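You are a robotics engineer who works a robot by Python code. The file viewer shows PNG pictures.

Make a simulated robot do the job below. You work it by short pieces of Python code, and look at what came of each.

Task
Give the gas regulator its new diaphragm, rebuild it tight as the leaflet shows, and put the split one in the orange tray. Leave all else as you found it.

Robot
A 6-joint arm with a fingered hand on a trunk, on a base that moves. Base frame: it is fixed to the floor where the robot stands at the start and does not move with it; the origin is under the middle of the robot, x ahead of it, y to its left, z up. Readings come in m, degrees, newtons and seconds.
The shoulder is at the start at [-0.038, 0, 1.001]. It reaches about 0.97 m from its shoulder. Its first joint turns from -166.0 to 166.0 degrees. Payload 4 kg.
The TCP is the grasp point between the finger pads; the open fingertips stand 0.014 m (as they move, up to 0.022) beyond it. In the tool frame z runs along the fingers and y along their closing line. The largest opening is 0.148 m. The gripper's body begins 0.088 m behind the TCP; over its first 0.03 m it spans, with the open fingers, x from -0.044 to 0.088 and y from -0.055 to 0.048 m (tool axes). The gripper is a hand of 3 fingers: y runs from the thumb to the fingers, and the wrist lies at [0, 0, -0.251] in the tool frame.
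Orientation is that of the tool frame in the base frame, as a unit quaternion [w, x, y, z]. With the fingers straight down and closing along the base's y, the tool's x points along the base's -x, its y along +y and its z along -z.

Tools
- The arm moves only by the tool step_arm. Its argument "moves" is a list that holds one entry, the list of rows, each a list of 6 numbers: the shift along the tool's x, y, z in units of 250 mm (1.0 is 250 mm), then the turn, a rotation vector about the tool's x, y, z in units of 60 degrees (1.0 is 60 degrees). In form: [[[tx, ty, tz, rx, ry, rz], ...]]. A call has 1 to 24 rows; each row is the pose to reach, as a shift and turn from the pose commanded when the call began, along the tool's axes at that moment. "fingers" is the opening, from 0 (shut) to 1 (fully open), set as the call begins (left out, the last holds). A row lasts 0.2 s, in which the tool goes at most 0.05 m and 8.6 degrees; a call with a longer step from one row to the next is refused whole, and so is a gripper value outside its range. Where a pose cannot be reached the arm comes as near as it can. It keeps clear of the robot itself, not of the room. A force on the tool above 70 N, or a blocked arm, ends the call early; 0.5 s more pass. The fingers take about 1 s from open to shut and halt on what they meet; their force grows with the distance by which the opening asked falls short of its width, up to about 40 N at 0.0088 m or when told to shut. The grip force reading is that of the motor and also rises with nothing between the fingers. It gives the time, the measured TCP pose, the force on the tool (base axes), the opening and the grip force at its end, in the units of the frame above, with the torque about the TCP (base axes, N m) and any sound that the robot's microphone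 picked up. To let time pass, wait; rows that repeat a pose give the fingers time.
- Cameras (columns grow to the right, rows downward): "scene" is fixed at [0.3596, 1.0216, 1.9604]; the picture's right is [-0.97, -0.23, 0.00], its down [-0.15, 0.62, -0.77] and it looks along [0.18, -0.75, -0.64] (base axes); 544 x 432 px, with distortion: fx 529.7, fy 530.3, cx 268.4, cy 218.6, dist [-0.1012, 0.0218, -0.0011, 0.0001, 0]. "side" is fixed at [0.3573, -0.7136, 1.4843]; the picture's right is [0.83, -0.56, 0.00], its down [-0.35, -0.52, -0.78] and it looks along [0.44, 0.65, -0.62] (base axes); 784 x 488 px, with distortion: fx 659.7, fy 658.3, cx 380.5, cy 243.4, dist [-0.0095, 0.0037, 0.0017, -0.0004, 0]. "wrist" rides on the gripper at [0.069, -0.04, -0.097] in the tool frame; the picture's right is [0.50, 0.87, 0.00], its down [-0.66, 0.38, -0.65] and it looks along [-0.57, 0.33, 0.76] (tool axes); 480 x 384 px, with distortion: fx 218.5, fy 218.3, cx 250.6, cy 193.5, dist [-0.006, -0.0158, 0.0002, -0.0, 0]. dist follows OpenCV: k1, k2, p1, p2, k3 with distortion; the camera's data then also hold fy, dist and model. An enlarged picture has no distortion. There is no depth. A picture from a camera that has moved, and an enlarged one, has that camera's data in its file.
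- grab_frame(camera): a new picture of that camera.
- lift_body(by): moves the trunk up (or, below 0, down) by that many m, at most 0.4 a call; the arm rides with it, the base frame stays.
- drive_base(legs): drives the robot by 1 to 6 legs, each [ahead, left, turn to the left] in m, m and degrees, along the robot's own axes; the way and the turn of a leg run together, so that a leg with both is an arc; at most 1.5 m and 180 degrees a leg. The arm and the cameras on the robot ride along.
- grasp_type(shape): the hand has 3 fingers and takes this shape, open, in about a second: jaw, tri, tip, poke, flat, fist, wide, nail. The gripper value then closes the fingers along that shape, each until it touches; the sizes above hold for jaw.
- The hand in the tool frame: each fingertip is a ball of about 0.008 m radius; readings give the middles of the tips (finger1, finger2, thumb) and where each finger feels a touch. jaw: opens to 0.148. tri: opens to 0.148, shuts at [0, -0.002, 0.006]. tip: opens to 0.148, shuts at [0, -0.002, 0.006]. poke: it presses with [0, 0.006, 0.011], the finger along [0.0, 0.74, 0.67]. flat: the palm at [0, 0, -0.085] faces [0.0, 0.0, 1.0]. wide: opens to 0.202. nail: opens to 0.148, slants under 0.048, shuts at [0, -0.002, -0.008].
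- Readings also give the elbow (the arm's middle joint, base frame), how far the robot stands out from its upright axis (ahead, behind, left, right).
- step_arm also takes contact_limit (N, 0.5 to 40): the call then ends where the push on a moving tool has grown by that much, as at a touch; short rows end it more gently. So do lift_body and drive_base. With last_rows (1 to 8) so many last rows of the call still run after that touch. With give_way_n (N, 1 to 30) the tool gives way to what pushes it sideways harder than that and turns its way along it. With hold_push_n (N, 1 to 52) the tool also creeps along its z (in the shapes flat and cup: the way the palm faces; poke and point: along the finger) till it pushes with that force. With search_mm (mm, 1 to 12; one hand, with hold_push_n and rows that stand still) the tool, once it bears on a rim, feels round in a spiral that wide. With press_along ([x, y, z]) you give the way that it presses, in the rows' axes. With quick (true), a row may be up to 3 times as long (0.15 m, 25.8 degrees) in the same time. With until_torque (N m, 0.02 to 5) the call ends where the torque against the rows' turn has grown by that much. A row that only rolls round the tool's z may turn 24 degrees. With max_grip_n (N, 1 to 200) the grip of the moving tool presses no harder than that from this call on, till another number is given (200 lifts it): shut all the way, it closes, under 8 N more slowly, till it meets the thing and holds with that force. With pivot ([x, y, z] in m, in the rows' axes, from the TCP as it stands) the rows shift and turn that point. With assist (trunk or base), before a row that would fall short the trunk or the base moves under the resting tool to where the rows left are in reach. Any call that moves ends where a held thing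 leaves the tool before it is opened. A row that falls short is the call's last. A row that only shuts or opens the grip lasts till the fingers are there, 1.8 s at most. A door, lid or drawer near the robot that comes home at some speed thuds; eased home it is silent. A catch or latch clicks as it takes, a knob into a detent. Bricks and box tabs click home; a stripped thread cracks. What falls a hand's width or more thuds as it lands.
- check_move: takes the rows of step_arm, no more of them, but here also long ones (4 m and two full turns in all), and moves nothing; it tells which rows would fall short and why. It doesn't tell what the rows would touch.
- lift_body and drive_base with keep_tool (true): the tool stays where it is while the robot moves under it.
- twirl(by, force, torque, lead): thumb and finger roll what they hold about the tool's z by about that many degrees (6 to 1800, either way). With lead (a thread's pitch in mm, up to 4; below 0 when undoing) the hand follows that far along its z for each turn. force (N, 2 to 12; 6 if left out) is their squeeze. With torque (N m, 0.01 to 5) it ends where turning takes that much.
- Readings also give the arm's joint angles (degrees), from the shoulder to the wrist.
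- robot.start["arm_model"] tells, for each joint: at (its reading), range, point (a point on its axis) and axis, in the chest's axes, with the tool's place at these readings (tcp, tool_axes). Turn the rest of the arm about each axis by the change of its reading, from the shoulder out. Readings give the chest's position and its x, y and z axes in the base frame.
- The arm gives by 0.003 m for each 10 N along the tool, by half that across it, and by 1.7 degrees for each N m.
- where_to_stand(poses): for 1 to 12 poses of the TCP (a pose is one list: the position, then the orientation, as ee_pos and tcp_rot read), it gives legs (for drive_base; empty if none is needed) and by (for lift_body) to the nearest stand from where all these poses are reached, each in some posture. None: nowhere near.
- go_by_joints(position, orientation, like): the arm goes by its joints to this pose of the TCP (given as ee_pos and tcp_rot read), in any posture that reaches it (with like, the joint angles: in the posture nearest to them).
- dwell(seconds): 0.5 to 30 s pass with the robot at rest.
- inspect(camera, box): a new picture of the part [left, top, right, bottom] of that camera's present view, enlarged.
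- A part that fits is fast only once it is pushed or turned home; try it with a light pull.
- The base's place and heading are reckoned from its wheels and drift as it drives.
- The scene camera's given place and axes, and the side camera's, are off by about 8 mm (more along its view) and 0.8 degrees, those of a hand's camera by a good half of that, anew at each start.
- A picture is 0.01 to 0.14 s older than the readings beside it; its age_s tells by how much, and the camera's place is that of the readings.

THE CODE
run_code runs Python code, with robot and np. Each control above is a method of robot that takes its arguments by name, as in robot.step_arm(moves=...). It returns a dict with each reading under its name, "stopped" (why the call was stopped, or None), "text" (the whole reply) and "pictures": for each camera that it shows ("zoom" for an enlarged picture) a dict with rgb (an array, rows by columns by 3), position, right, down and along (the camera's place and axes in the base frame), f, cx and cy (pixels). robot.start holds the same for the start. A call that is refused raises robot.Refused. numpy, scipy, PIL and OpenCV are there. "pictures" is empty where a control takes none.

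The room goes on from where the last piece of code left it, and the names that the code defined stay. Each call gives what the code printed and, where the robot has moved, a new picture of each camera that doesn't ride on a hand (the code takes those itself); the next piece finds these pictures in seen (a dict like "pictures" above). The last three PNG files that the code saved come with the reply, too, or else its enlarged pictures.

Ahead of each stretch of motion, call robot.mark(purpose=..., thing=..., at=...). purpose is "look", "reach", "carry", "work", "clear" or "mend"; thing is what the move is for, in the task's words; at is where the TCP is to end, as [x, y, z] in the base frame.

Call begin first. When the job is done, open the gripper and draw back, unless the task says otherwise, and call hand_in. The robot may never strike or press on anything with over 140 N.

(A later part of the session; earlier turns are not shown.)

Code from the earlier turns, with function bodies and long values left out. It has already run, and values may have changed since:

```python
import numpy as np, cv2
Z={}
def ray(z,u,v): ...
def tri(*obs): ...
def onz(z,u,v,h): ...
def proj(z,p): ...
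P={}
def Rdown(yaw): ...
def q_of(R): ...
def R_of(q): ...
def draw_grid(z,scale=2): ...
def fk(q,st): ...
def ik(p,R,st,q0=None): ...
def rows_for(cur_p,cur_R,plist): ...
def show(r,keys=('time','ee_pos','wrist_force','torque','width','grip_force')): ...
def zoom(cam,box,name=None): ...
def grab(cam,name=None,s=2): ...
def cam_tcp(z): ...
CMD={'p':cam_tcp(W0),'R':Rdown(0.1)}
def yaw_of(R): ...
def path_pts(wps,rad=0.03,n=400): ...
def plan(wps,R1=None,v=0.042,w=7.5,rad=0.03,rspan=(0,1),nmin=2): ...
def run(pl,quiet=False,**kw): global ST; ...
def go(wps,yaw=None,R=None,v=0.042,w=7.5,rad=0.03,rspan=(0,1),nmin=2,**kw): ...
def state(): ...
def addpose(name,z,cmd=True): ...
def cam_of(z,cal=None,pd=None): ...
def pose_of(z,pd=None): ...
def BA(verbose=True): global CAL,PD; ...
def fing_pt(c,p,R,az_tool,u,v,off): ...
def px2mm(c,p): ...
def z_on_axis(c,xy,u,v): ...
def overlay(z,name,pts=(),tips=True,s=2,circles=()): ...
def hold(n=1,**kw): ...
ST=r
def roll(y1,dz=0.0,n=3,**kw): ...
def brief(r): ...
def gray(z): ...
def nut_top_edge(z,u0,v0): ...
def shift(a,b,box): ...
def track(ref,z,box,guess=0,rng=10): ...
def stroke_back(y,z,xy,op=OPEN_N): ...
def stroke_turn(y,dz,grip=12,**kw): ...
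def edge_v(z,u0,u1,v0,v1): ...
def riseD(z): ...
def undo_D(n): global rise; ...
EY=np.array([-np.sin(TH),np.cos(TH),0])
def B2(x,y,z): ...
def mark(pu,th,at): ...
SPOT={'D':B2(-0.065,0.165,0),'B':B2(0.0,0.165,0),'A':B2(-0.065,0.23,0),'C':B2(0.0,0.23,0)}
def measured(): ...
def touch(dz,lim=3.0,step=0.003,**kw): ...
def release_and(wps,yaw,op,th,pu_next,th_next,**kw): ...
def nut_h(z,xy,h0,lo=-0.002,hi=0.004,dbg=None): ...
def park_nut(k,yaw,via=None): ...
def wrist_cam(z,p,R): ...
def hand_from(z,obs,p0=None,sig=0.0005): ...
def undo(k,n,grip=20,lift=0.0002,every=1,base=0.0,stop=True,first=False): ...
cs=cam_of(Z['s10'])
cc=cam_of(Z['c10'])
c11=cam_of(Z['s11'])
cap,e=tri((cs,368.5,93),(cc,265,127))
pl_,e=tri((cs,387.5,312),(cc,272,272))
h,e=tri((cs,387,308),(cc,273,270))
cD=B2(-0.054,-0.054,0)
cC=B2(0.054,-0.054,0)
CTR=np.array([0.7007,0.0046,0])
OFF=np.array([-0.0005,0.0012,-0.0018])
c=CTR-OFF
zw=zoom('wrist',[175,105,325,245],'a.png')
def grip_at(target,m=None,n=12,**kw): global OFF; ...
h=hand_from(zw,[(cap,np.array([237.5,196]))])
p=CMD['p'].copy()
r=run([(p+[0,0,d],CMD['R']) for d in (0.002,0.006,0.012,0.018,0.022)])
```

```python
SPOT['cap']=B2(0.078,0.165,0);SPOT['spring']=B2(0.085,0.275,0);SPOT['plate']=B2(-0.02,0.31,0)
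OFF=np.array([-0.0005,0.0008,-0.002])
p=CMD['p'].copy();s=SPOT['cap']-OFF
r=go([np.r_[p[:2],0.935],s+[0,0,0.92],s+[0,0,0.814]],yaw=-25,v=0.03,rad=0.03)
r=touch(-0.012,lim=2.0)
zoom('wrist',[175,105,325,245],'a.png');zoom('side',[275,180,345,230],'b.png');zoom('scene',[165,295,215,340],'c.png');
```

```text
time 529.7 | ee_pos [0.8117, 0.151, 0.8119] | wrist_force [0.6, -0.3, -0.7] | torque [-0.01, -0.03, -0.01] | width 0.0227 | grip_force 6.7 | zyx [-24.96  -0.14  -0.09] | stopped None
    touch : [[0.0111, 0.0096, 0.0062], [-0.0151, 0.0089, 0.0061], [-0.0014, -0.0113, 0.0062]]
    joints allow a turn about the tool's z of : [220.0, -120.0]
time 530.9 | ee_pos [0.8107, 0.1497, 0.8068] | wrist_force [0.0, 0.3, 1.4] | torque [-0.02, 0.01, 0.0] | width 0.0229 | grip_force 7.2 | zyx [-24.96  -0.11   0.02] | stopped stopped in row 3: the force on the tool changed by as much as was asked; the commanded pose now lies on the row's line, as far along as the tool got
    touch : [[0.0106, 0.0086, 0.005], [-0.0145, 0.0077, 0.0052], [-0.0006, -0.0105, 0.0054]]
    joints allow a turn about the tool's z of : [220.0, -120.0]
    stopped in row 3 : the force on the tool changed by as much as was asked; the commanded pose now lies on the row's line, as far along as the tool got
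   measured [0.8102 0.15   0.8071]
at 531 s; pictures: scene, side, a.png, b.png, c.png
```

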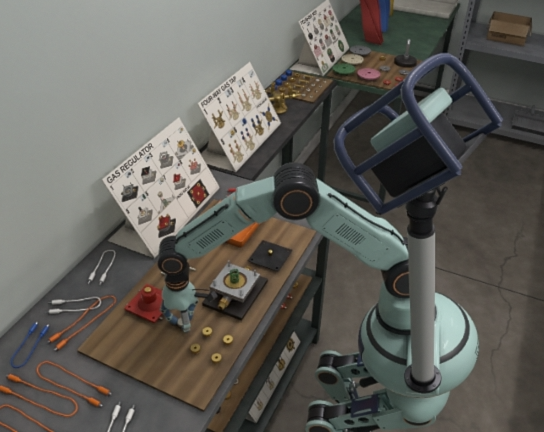

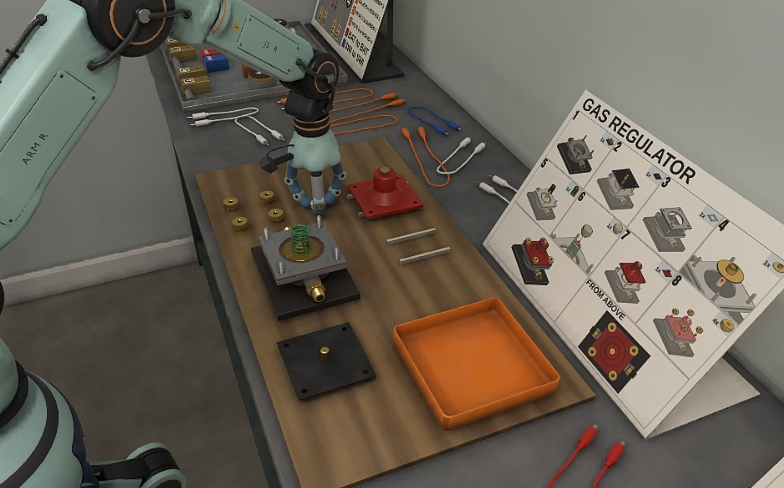

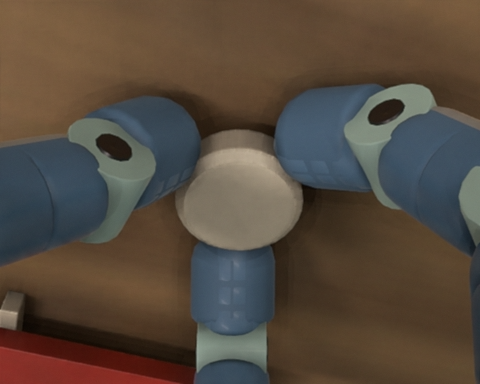

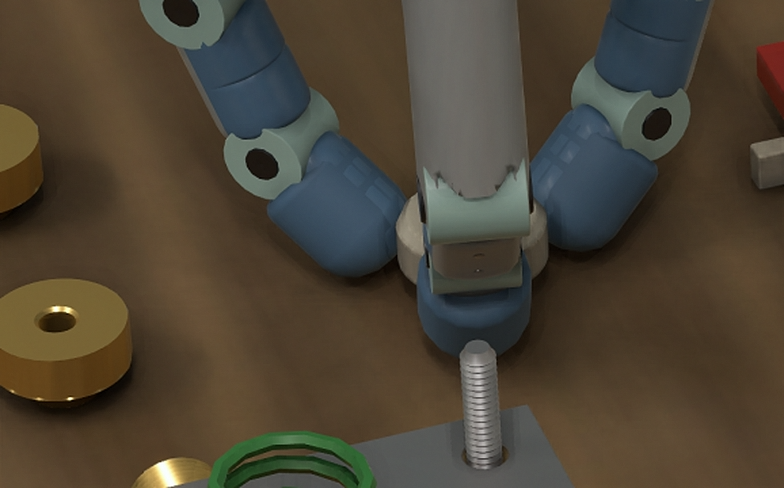

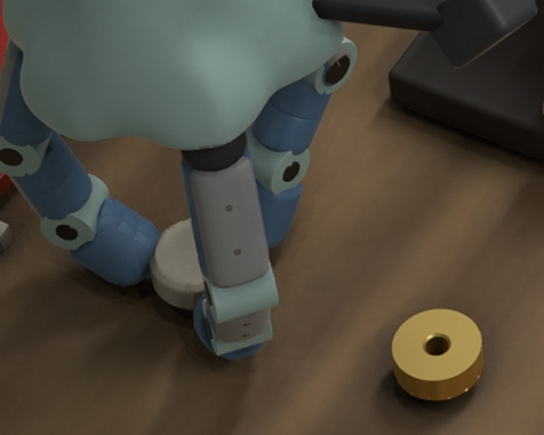

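```python
p=CMD['p'].copy();OFF=np.array([0.0,0.0003,-0.0025]);c=CTR-OFF
r=release_and([np.r_[p[:2],0.925],c+[0,0,0.945],c+[0,0,0.8845]],-40,0.27,'spring cap','reach','spring of the gas regulator',rad=0.03,v=0.035)
state();zw=zoom('wrist',[175,105,325,245],'a.png');zoom('side',[255,185,355,270],'b.png');print(proj(wrist_cam(zw,measured(),CMD['R']),CTR+[0,0,0.888]))
```

```text
time 535.6 | ee_pos [0.6991, 0.0065, 0.8865] | wrist_force [-0.2, 0.2, 0.1] | torque [-0.02, -0.01, 0.02] | width 0.0394 | grip_force 0.0 | zyx [-40.13   0.19   0.18] | stopped None
    joints allow a turn about the tool's z of : [220.0, -120.0]
cmd [0.7007 0.0043 0.887 ] cam [0.6985 0.0058 0.8871] ee [0.6991 0.0065 0.8865] fk [0.698  0.0081 0.8861] yaw cmd -40.00
[221.1292 210.2017]
at 536 s; pictures: scene, side, a.png, b.png
```

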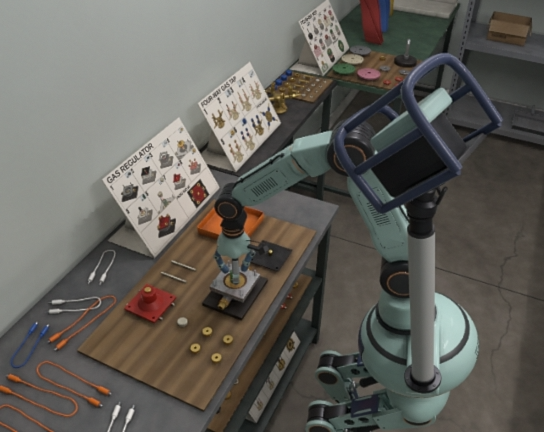

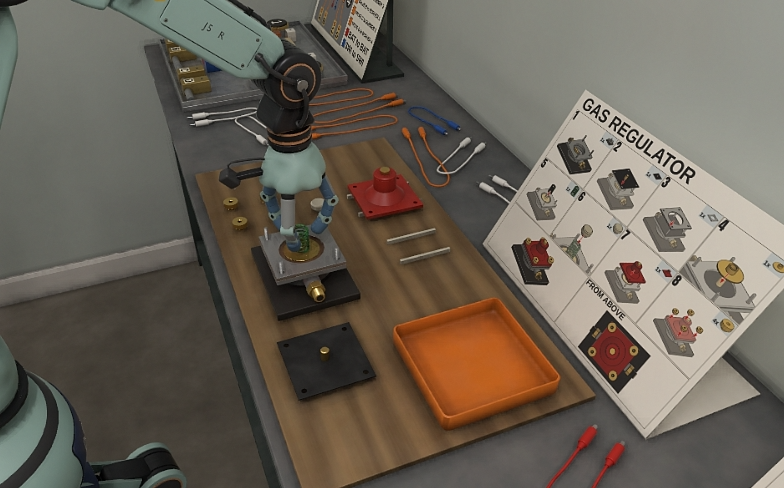

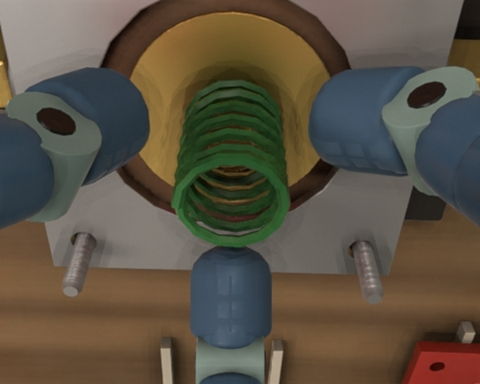

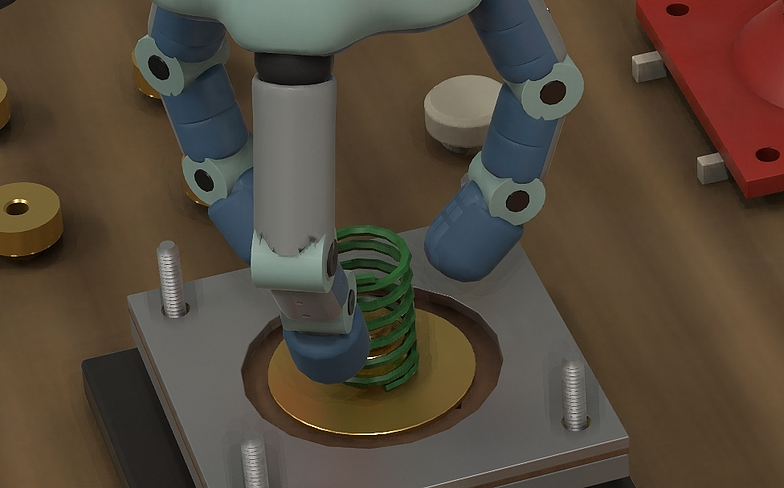

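```python
m=measured();wc=wrist_cam(zw,m,CMD['R']);print(m,proj(wc,P['C']),proj(wc,P['B']))
h=hand_from(zw,[(P['C'],np.array([71,291])),(P['B'],np.array([375.5,298]))],m);print(h)
wc=wrist_cam(zw,h,CMD['R'])
zs=zoom('side',[268,213,336,270],'b.png');zc=zoom('scene',[215,258,255,294],'c.png')
for hh in (0.886,0.887,0.888,0.889): print(onz(wc,232,199,hh))
print(onz(wc,232.5,96,0.8476))
```

```text
[0.6985 0.0066 0.8866] [ 69.6517 290.3746] [371.0908 299.7876]
[0.6988 0.0059 0.8863]
[0.6997 0.0064 0.886 ]
[0.699  0.0066 0.887 ]
[0.6983 0.0067 0.888 ]
[0.6975 0.0069 0.889 ]
[0.695  0.0068 0.8476]
at 536 s; pictures: b.png, c.png
```

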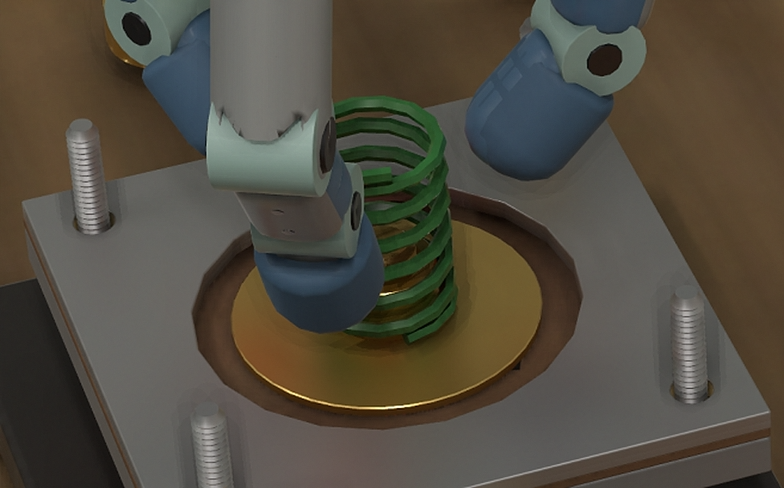

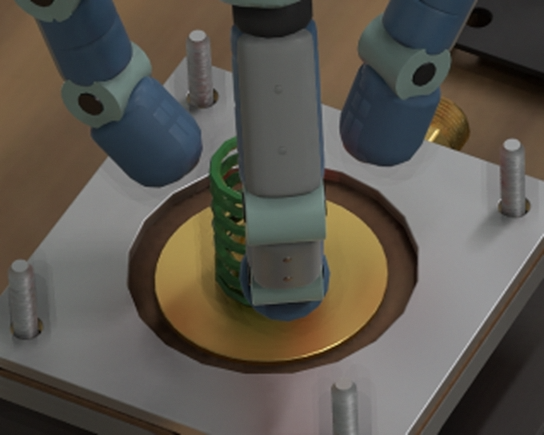

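```python
r=grip_at([0.6996,0.0056,0.8850],h,n=7)
if r['grip_force']<3: r=hold(1,fingers=0.0)
zoom('wrist',[175,105,325,245],'a.png');print(measured())
mark('carry','spring of the gas regulator',SPOT['spring']+[0,0,0.829])
p=CMD['p'].copy()
r=run([(p+[0,0,d],CMD['R']) for d in (0.002,0.006,0.012,0.02,0.028,0.034)])
zoom('side',[255,185,355,270],'b.png');zoom('scene',[210,245,260,295],'c.png');
```

```text
time 536.4 | ee_pos [0.6985, 0.0047, 0.884] | wrist_force [-0.2, -1.0, 1.1] | torque [-0.02, -0.02, 0.03] | width 0.0185 | grip_force 3.5 | zyx [-40.24   0.19   0.18] | stopped None
    touch : [[0.0105, 0.0083, 0.0059], [-0.0118, 0.0078, 0.0065], [-0.0007, -0.0106, 0.007]]
    joints allow a turn about the tool's z of : [220.0, -120.0]
[0.6991 0.0051 0.8846]
time 537.9 | ee_pos [0.7008, 0.0047, 0.9187] | wrist_force [0.1, -0.6, 0.1] | torque [-0.01, -0.02, -0.03] | width 0.0206 | grip_force 4.8 | zyx [-40.24   0.12   0.32] | stopped None
    touch : [[0.0118, 0.0084, 0.0048], [-0.012, 0.0088, 0.0066], [0.0002, -0.0115, 0.0062]]
    joints allow a turn about the tool's z of : [220.0, -120.0]
at 538 s; pictures: scene, side, a.png, b.png, c.png
```

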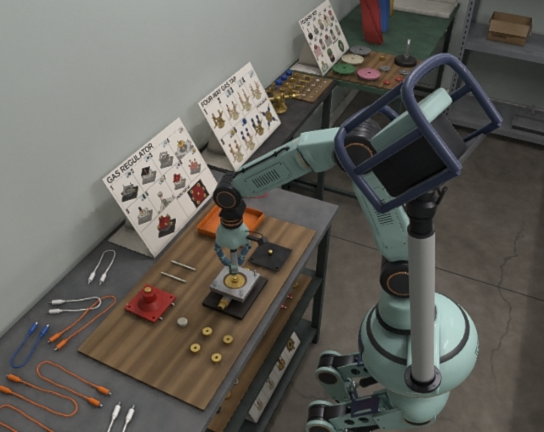

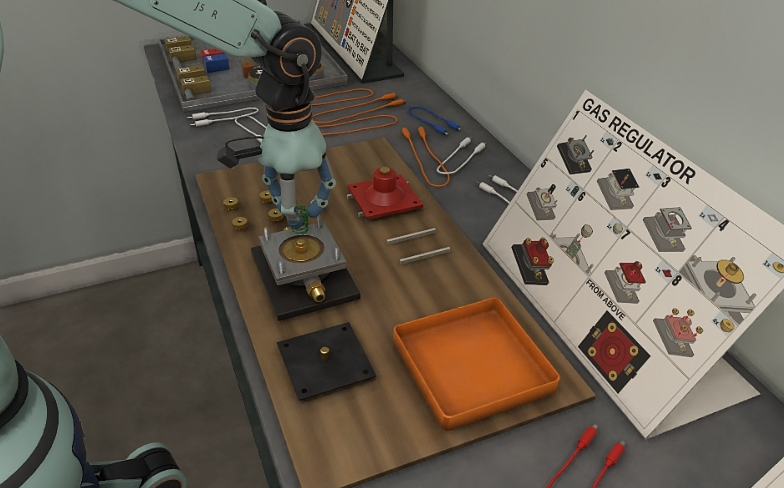

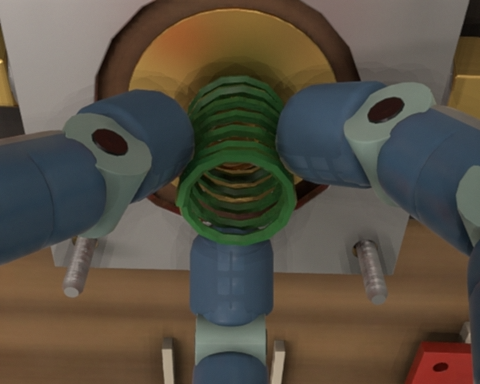

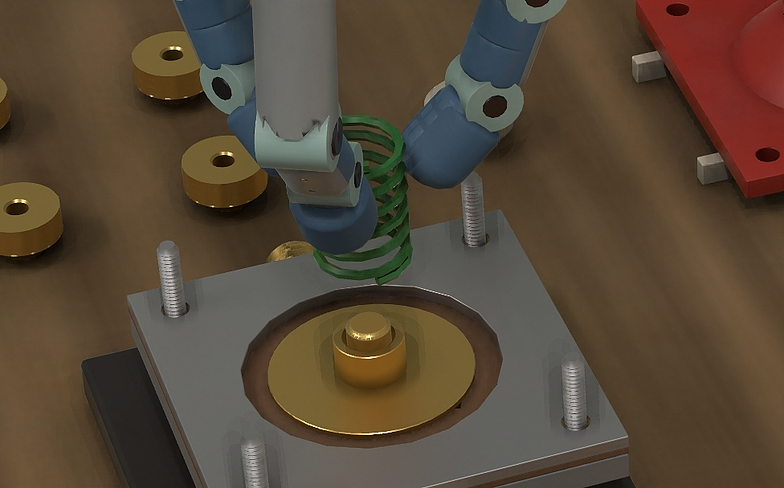

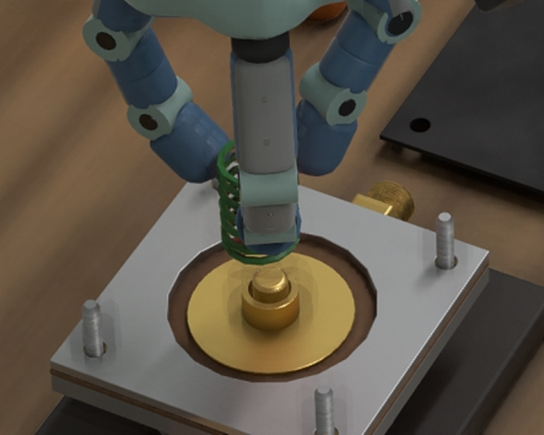

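```python
OFF=np.array([-0.0003,0.0003,-0.001])
p=CMD['p'].copy();s=SPOT['spring']-OFF
r=go([np.r_[p[:2],0.94],s+[0,0,0.92],s+[0,0,0.835]],yaw=-40,v=0.03,rad=0.03)
r=touch(-0.011,lim=1.5)
zoom('wrist',[175,105,325,245],'a.png');zoom('side',[265,150,335,205],'b.png');zoom('scene',[140,320,195,370],'c.png');
```

```text
time 541.5 | ee_pos [0.842, 0.2587, 0.8361] | wrist_force [0.2, 0.4, -0.9] | torque [-0.03, -0.03, 0.01] | width 0.0207 | grip_force 4.8 | zyx [-40.24   0.19   0.18] | stopped None
    touch : [[0.0115, 0.0089, 0.0049], [-0.0123, 0.009, 0.0062], [-0.001, -0.0101, 0.0068]]
    joints allow a turn about the tool's z of : [190.0, -140.0]
time 543.0 | ee_pos [0.8429, 0.2573, 0.8276] | wrist_force [-0.8, -1.0, 0.9] | torque [0.01, -0.01, -0.01] | width 0.0203 | grip_force 5.8 | zyx [-40.24   0.23   0.28] | stopped stopped in row 4: the force on the tool changed by as much as was asked; the commanded pose now lies on the row's line, as far along as the tool got
    touch : [[0.0111, 0.0093, 0.0064], [-0.0119, 0.0087, 0.0059], [-0.0015, -0.0102, 0.0052]]
    joints allow a turn about the tool's z of : [190.0, -140.0]
    stopped in row 4 : the force on the tool changed by as much as was asked; the commanded pose now lies on the row's line, as far along as the tool got
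   measured [0.8422 0.2572 0.8274]
at 543 s; pictures: scene, side, a.png, b.png, c.png
```

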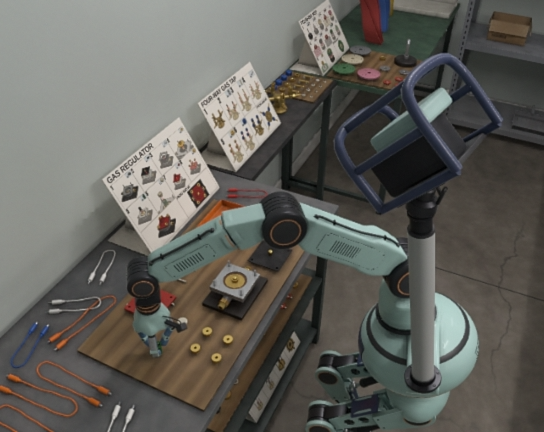

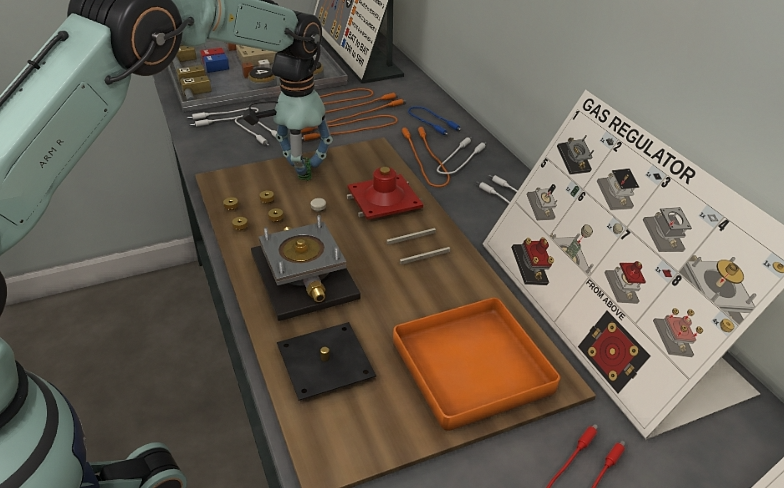

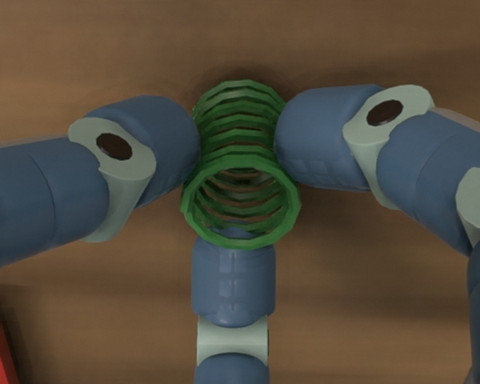

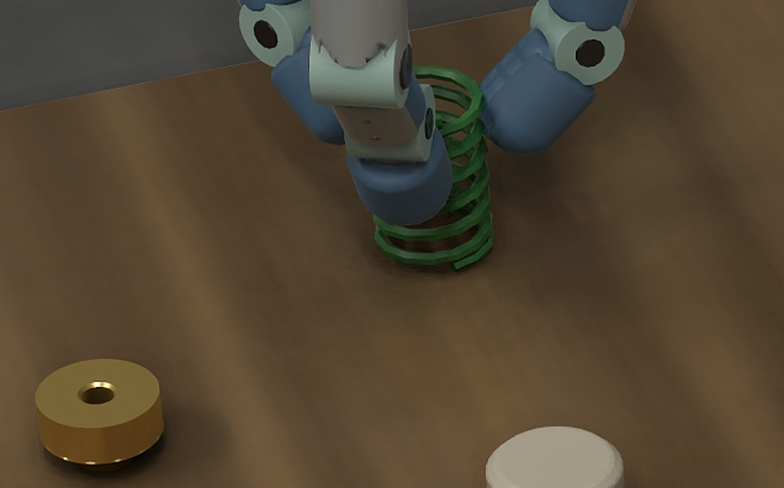

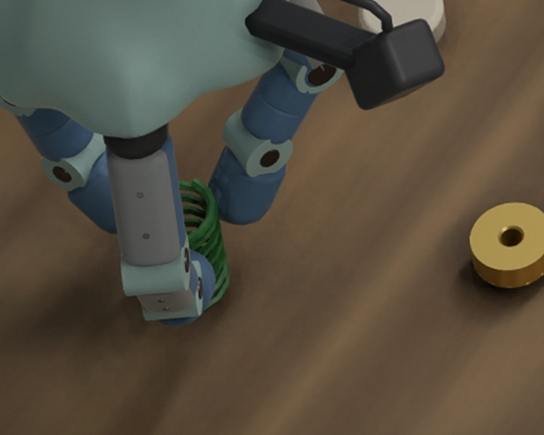

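```python
Z['s12']=zoom('side',[276,228,328,264],'a.png');Z['c12']=zoom('scene',[221,266,250,292],'b.png')
SPRING_PARK={'m':measured()}
```

```text
at 543 s; pictures: a.png, b.png
```

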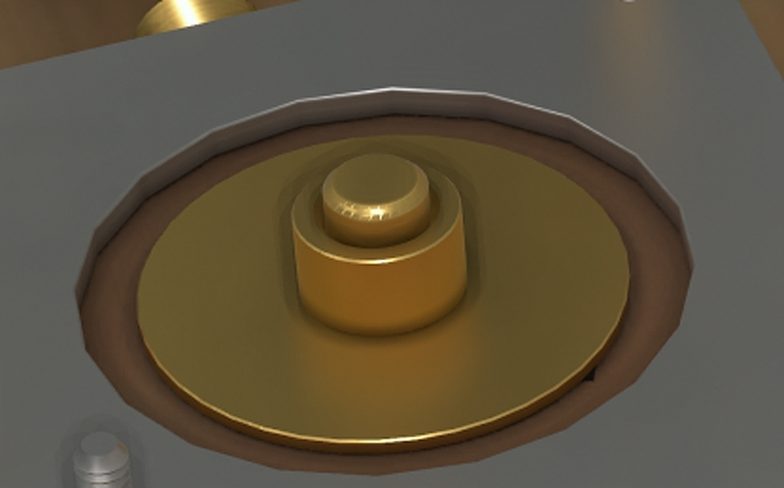

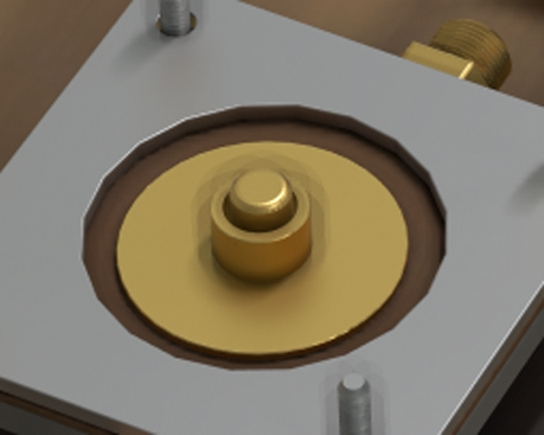

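```python
cs=cam_of(Z['s12']);cc=cam_of(Z['c12'])
pin,e=tri((cs,375,179),(cc,260,185));print('pin top',pin,e,'dia',107*px2mm(cs,pin))
bo,e=tri((cs,377,208),(cc,260.5,206));print('boss top',bo,e,'dia',170*px2mm(cs,bo),'bore',130*px2mm(cs,bo))
pl_,e=tri((cs,383,288),(cc,262,247));print('plate',pl_,e,'dia',492*px2mm(cs,pl_))
print((336-263)*px2mm(cs,bo)/0.78)
```

```text
pin top [0.7008 0.0049 0.8635] [0.2, 0.2] dia 12.070328635264849
boss top [0.7009 0.0056 0.8587] [0.0, 0.0] dia 19.24431427819472 bore 14.716240330384199
plate [0.7009 0.0055 0.8472] [0.2, 0.2] dia 56.08638577400533
10.59453199327462
at 543 s; pictures: none, as the robot has not moved
```

```python
p=CMD['p'].copy();OFF=np.array([-0.0012,0.0015,-0.001]);c=np.array([0.7009,0.0055,0])-OFF
mark('clear','spring',p+[0,0,0.04])
run([(p+[0,0,0.0003],CMD['R']),(p+[0,0,0.0006],CMD['R']),(p+[0,0,0.002],CMD['R'])],fingers=0.26,quiet=True)
mark('reach','brass plate of the gas regulator',c+[0,0,0.8635])
r=go([np.r_[p[:2],0.91],c+[0,0,0.925],c+[0,0,0.869]],yaw=-57,rad=0.025,v=0.035)
state();zw=zoom('wrist',[175,105,325,245],'a.png');zoom('side',[265,150,335,205],'b.png');print(proj(wrist_cam(zw,measured(),CMD['R']),pin))
```

```text
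time 548.0 | ee_pos [0.7024, 0.0069, 0.8654] | wrist_force [-0.4, 0.0, 0.3] | torque [0.01, -0.03, -0.05] | width 0.0383 | grip_force 0.1 | zyx [-56.97  -0.21  -0.15] | stopped None
    joints allow a turn about the tool's z of : [200.0, -140.0]
cmd [0.7021 0.004  0.87  ] cam [0.7027 0.0053 0.8671] ee [0.7024 0.0069 0.8654] fk [0.7012 0.0079 0.8658] yaw cmd -57.00
[219.3404 188.4772]
at 548 s; pictures: scene, side, a.png, b.png
```

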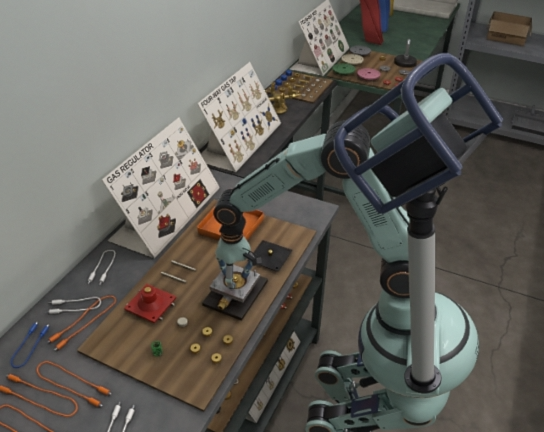

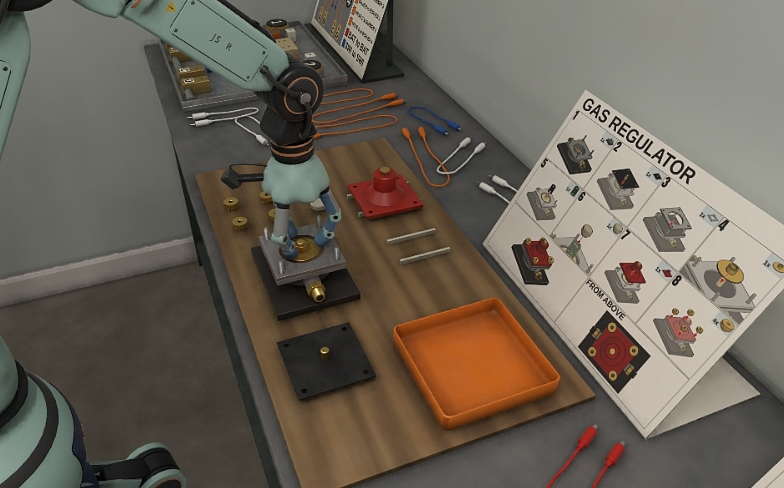

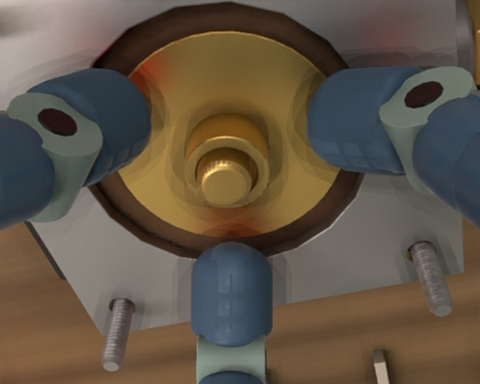

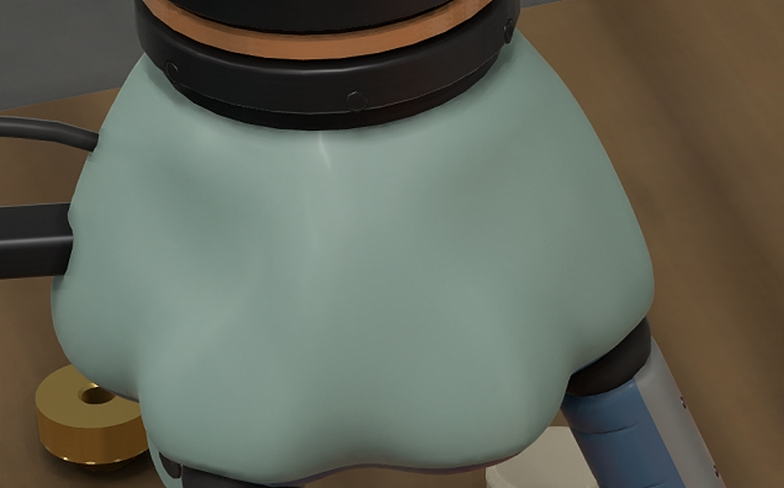

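```python
m=measured();h=hand_from(zw,[(P['C'],np.array([112,365])),(P['B'],np.array([442.5,310])),(pin,np.array([224.5,185.5]))],m);print(m,h)
OFF=h-CMD['p'];t=np.array([0.7009,0.0055,0.866])-OFF
r=run([(t+[0,0,d],CMD['R']) for d in (-0.0005,-0.002,-0.004,-0.006)],fingers=0.2,contact_limit=2)
print(r['text']);m=measured();print(m)
zoom('wrist',[175,105,325,245],'a.png');zoom('side',[268,213,336,270],'b.png');
```

```text
[0.7021 0.0065 0.8661] [0.7021 0.0055 0.8665]
time 549.5 | ee_pos [0.7003, 0.0052, 0.8608] | wrist_force [-0.6, -0.1, 0.8] | torque [0.04, -0.03, -0.01] | width 0.0296 | grip_force 0.2 | zyx [-56.97  -0.21  -0.15] | stopped stopped in row 4: the force on the tool changed by as much as was asked; the commanded pose now lies on the row's line, as far along as the tool got
    joints allow a turn about the tool's z of : [200.0, -140.0]
    stopped in row 4 : the force on the tool changed by as much as was asked; the commanded pose now lies on the row's line, as far along as the tool got
time: 549.5
ee_pos: [0.7003, 0.0052, 0.8608]
tcp_rot: [0.001, 0.477, 0.879, -0.002]
wrist_force: [-0.6, -0.1, 0.8]
torque: [0.04, -0.03, -0.01]
width: 0.0296
grip_force: 0.2
shape: tip
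fingertips: [[0.0201, 0.011, 0.0052], [-0.0198, 0.0109, 0.0057], [0.0003, -0.0222, 0.0065]]
joint angles: [-0.8, 12.1, 0.0, 111.4, -0.5, 45.3, -31.7]
elbow: [0.4283, 0.0026, 1.3282]
joints allow a turn about the tool's z of: [200.0, -140.0]
trunk travel left (down, up): [-0.15, 0.167]
robot x, y, heading: [0.2837, -0.0001, -0.1]
stands out: [0.479, 0.316, 0.356, 0.26]
chest position: [0.2152, 0.0015, 1.0065]
chest axes: [[0.9806, 0.0012, -0.196], [-0.0013, 1.0, 0.0], [0.196, 0.0003, 0.9806]]
stopped in row 4: the force on the tool changed by as much as was asked; the commanded pose now lies on the row's line, as far along as the tool got
[0.7001 0.0058 0.8619]
at 550 s; pictures: scene, side, a.png, b.png
```

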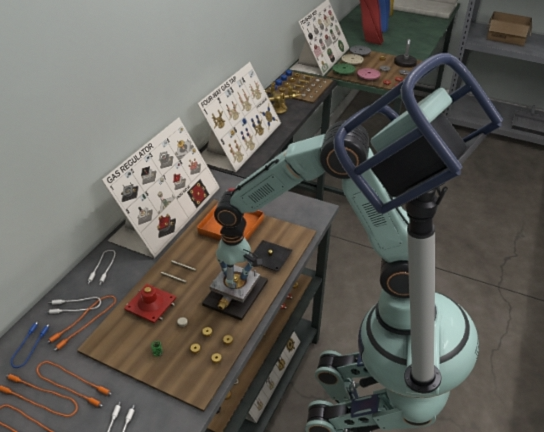

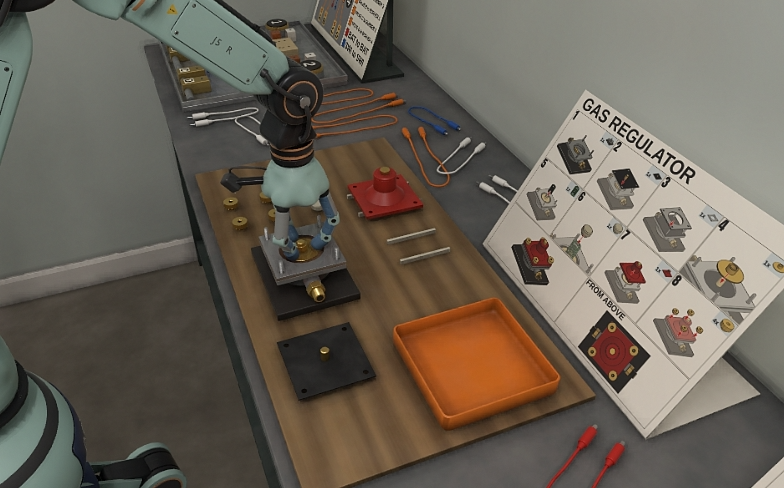

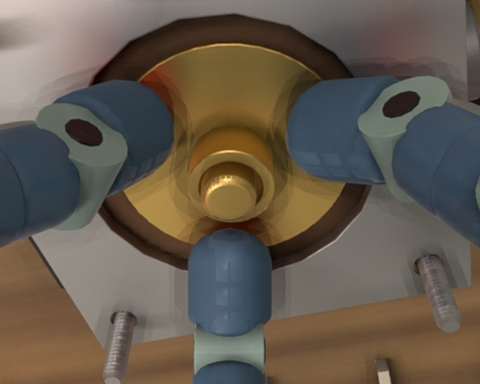

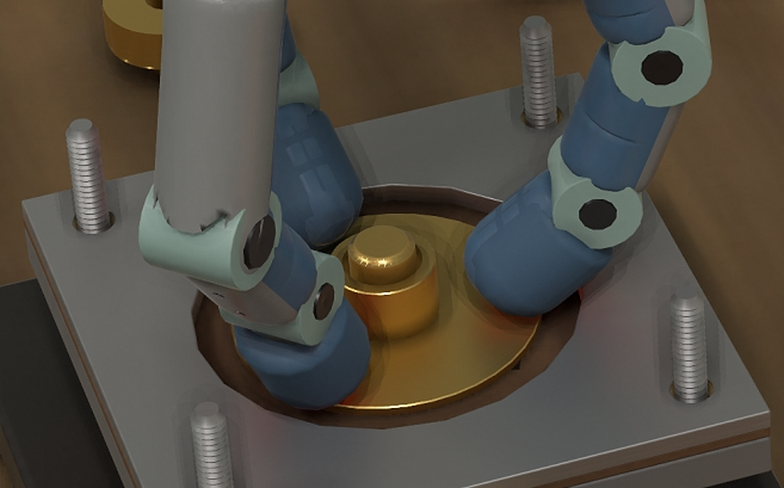

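```python
CMD['p']=np.r_[CMD['p'][:2],0.8617-OFF[2]]
mark('carry','brass plate of the gas regulator',SPOT['plate']+[0,0,0.807])
r=run([(CMD['p']+[0.0004,0,0.0003],CMD['R'])]*2,fingers=0.0,max_grip_n=10)
if r['grip_force']<4: r=hold(1,fingers=0.0)
zoom('wrist',[175,105,325,245],'a.png');print(measured())
p=CMD['p'].copy()
r=run([(p+[0,0,d],CMD['R']) for d in (0.002,0.006,0.012,0.02,0.028,0.034)])
zoom('side',[255,185,355,270],'b.png');zoom('scene',[210,245,260,295],'c.png');
```

```text
time 551.0 | ee_pos [0.7004, 0.0049, 0.861] | wrist_force [-0.4, 0.0, -0.5] | torque [-0.01, -0.01, 0.0] | width 0.0153 | grip_force 7.2 | zyx [-56.97  -0.21  -0.15] | stopped None
    touch : [[0.0087, 0.005, 0.0053], [-0.0083, 0.0052, 0.006], [0.0001, -0.0091, 0.0057]]
    joints allow a turn about the tool's z of : [200.0, -140.0]
[0.7004 0.0056 0.8622]
time 552.7 | ee_pos [0.7004, 0.0056, 0.8992] | wrist_force [-0.7, -0.1, -0.9] | torque [0.02, -0.01, 0.02] | width 0.0152 | grip_force 7.1 | zyx [-56.97  -0.21  -0.15] | stopped None
    touch : [[0.0081, 0.0065, 0.006], [-0.0079, 0.0061, 0.006], [0.0002, -0.0085, 0.0057]]
    joints allow a turn about the tool's z of : [200.0, -140.0]
at 553 s; pictures: scene, side, a.png, b.png, c.png
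```

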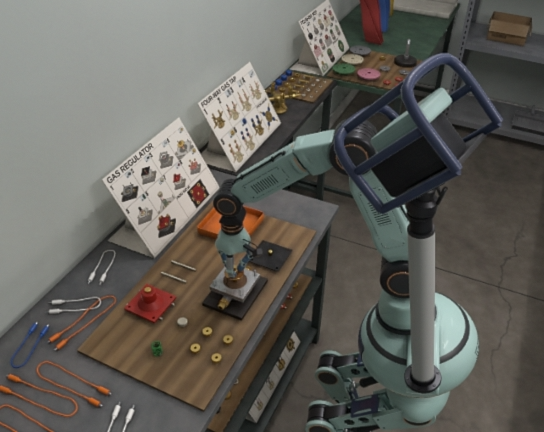

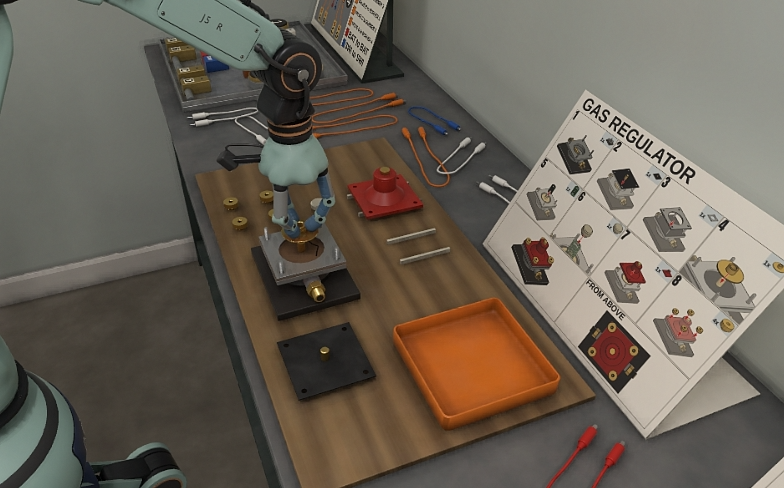

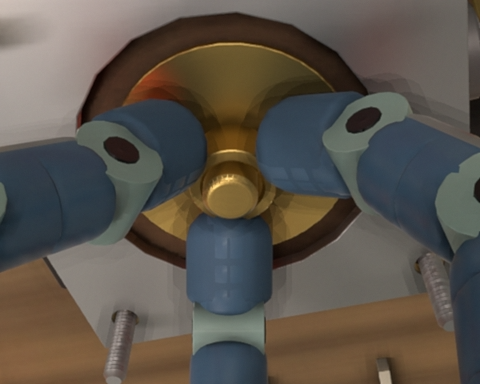

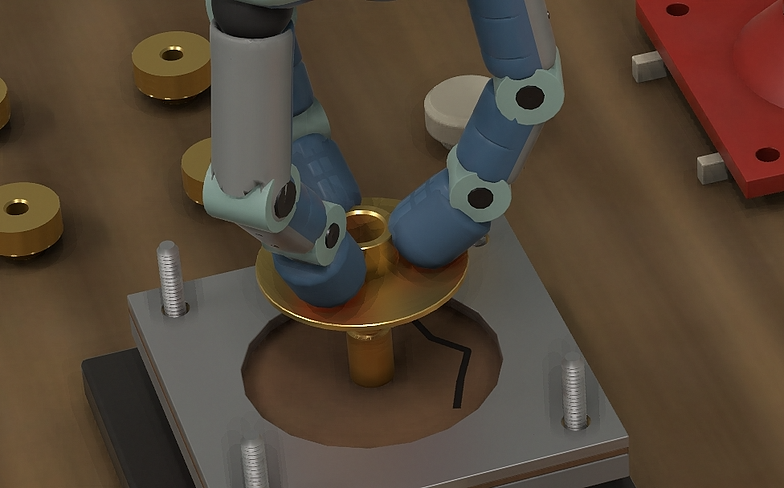

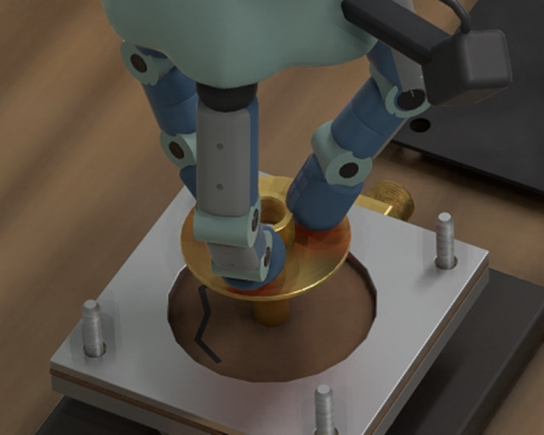

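```python
OFF=np.array([-0.0008,0.0008,-0.002])
p=CMD['p'].copy();s=SPOT['plate']-OFF
r=go([np.r_[p[:2],0.915],s+[0,0,0.90],s+[0,0,0.8135]],yaw=-45,v=0.03,rad=0.025)
r=touch(-0.011,lim=2.0)
PLATE_PARK={'m':measured()}
zoom('wrist',[175,105,325,245],'a.png');Z['s13']=zoom('side',[255,215,355,290],'b.png');Z['c13']=zoom('scene',[205,255,265,305],'c.png');
```

```text
time 556.3 | ee_pos [0.7465, 0.3129, 0.8147] | wrist_force [0.1, -0.6, -1.3] | torque [-0.05, 0.0, 0.02] | width 0.016 | grip_force 6.4 | zyx [-45.28   0.32  -0.13] | stopped None
    touch : [[0.0084, 0.0068, 0.0064], [-0.008, 0.0067, 0.0063], [0.0015, -0.0077, 0.0049]]
    joints allow a turn about the tool's z of : [180.0, -160.0]
time 557.7 | ee_pos [0.746, 0.3132, 0.8073] | wrist_force [1.0, 0.0, 1.2] | torque [0.0, -0.01, -0.04] | width 0.016 | grip_force 7.9 | zyx [-45.28   0.32  -0.13] | stopped stopped in row 4: the force on the tool changed by as much as was asked; the commanded pose now lies on the row's line, as far along as the tool got
    touch : [[0.0095, 0.0068, 0.0068], [-0.0083, 0.0077, 0.0056], [-0.0001, -0.008, 0.005]]
    joints allow a turn about the tool's z of : [180.0, -160.0]
    stopped in row 4 : the force on the tool changed by as much as was asked; the commanded pose now lies on the row's line, as far along as the tool got
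   measured [0.7457 0.3125 0.8071]
at 558 s; pictures: scene, side, a.png, b.png, c.png
```

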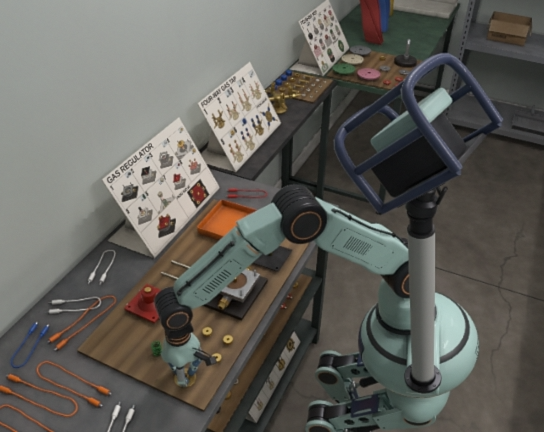

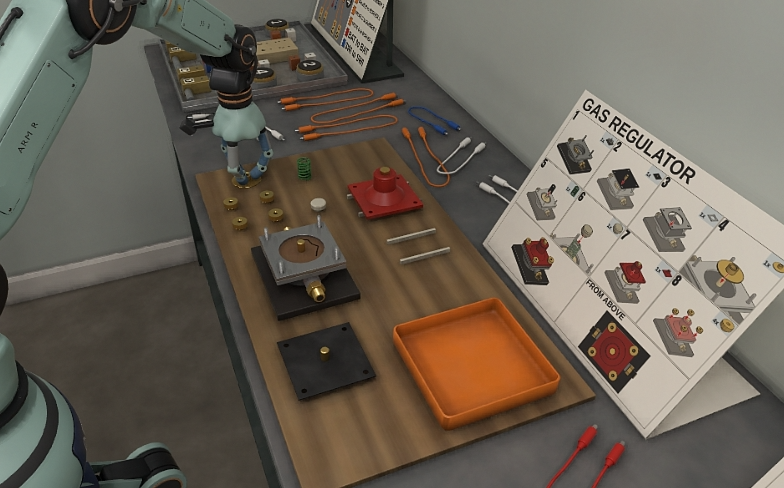

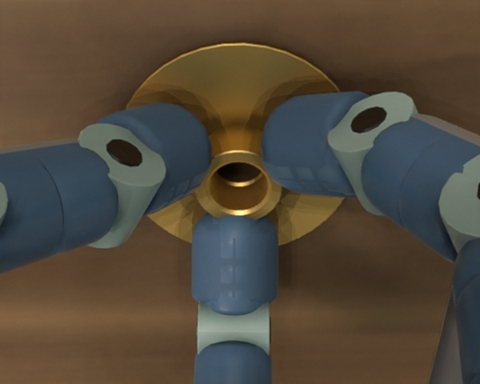

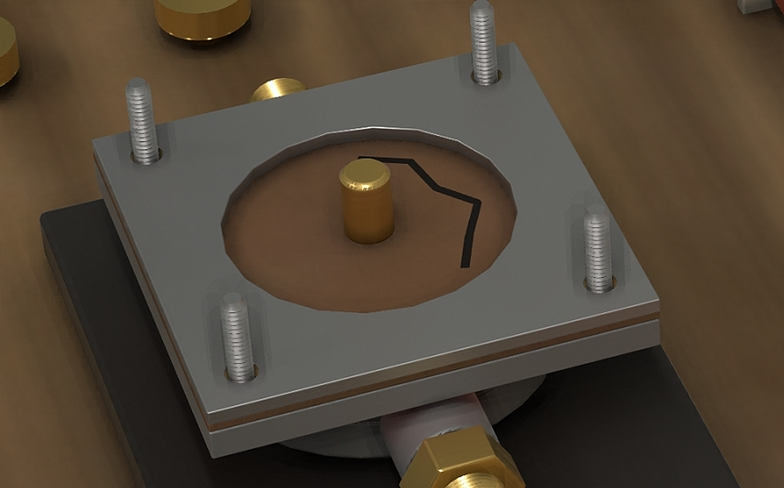

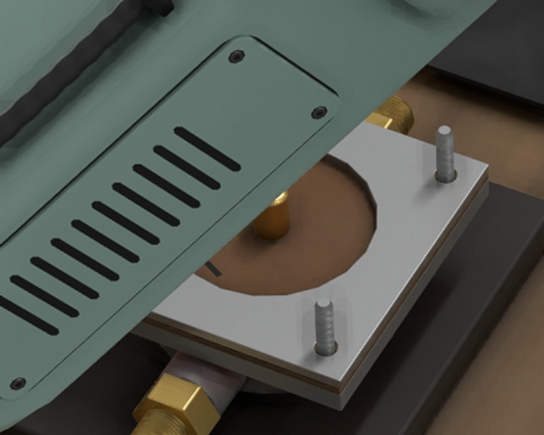

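```python
p=CMD['p'].copy();OFF=np.array([-0.0003,0.0018,-0.002])
RG=CTR+0.0093*EY
mark('clear','brass plate',p+[0,0,0.06])
run([(p+[0,0,d],CMD['R']) for d in (0.0005,0.001,0.004,0.015,0.035,0.06)],fingers=0.22,quiet=True)
mark('reach','clamp ring of the gas regulator',RG+[0,0,0.855])
r=go([np.r_[p[:2],0.915],RG-OFF+[0,0,0.925],RG-OFF+[0,0,0.860]],yaw=-12.05,rad=0.03,v=0.035,fingers=0.97,rspan=(0,0.75))
state();zw=grab('wrist','a.png');Z['s14']=zoom('side',[240,200,371,300],'b.png');Z['c14']=zoom('scene',[195,245,275,315],'c.png');print(ST['fingertips'])
```

```text
time 563.1 | ee_pos [0.702, 0.0127, 0.8584] | wrist_force [0.1, -0.3, 0.7] | torque [-0.02, -0.01, 0.0] | width 0.1422 | grip_force 0.1 | zyx [-12.4    0.11  -0.01] | stopped None
    joints allow a turn about the tool's z of : [250.0, -90.0]
cmd [0.7029 0.0119 0.862 ] cam [0.7026 0.0119 0.8612] ee [0.702  0.0127 0.8584] fk [0.7016 0.0134 0.858 ] yaw cmd -12.05
[[0.068, 0.0403, 0.0061], [-0.0692, 0.0398, 0.0058], [0.0001, -0.0793, 0.0049]]
at 563 s; pictures: scene, side, a.png, b.png, c.png
```

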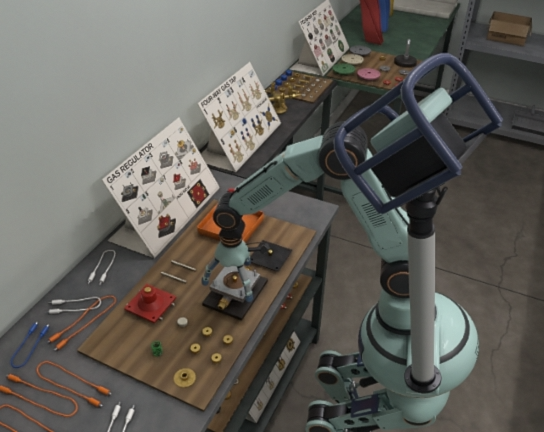

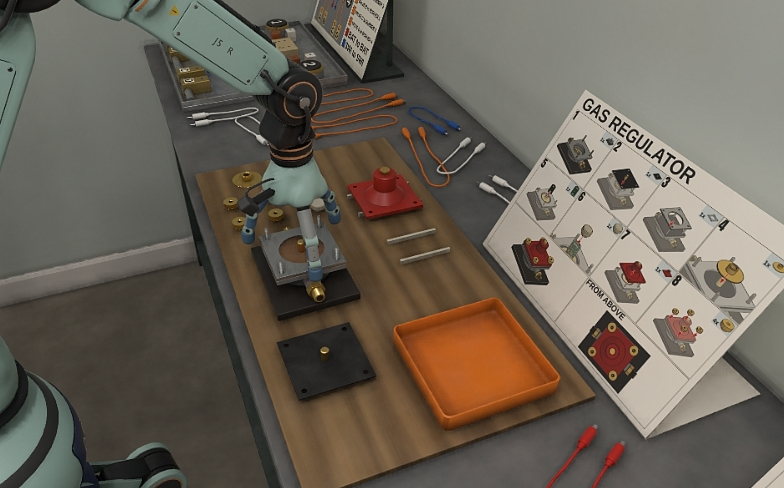

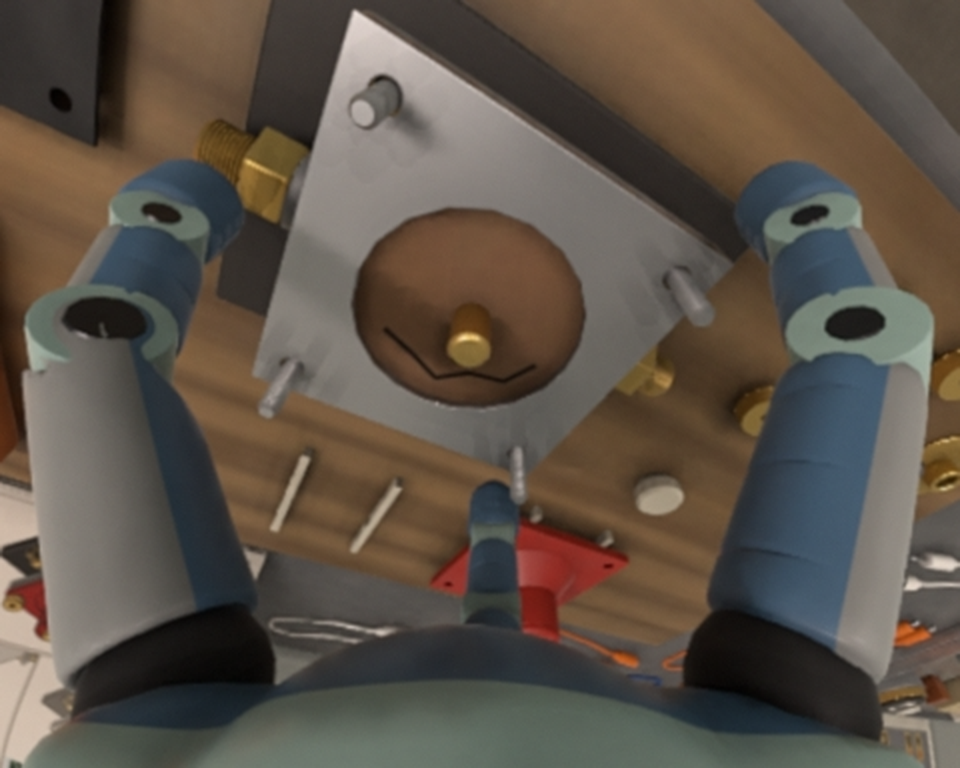

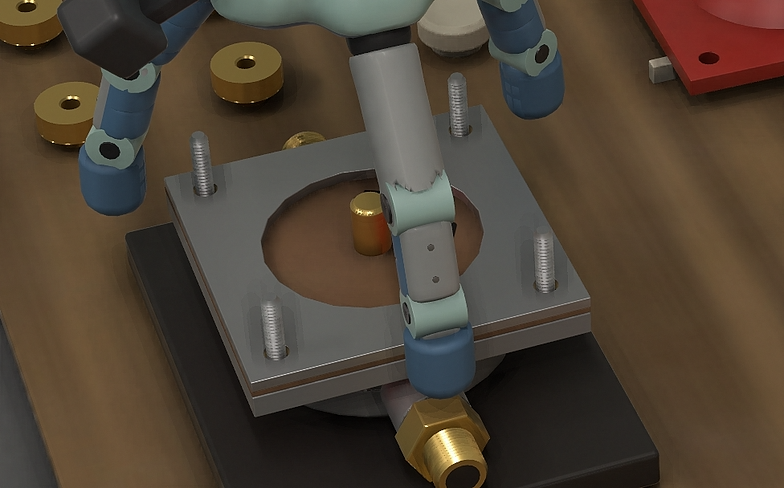

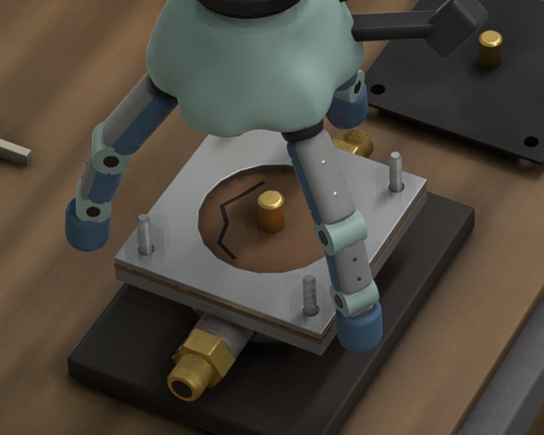

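```python
Z['w3a']=zoom('wrist',[160,5,260,85],'a.png');Z['w3b']=zoom('wrist',[115,150,275,270],'b.png');Z['w3c']=zoom('wrist',[300,105,380,175],'c.png')
m=measured();print(m)
for k,n in (('w3a','D'),('w3b','C'),('w3b','B'),('w3c','A')): print(n,proj(wrist_cam(Z[k],m,CMD['R']),P[n]))
print(proj(wrist_cam(Z['w3b'],m,CMD['R']),pin))
```

```text
[0.7021 0.0125 0.8592]
D [106.7047 254.0923]
C [ 56.8467 178.8934]
B [430.6502 310.6284]
A [298.497 302.673]
[356.0055  90.5768]
at 563 s; pictures: a.png, b.png, c.png
```

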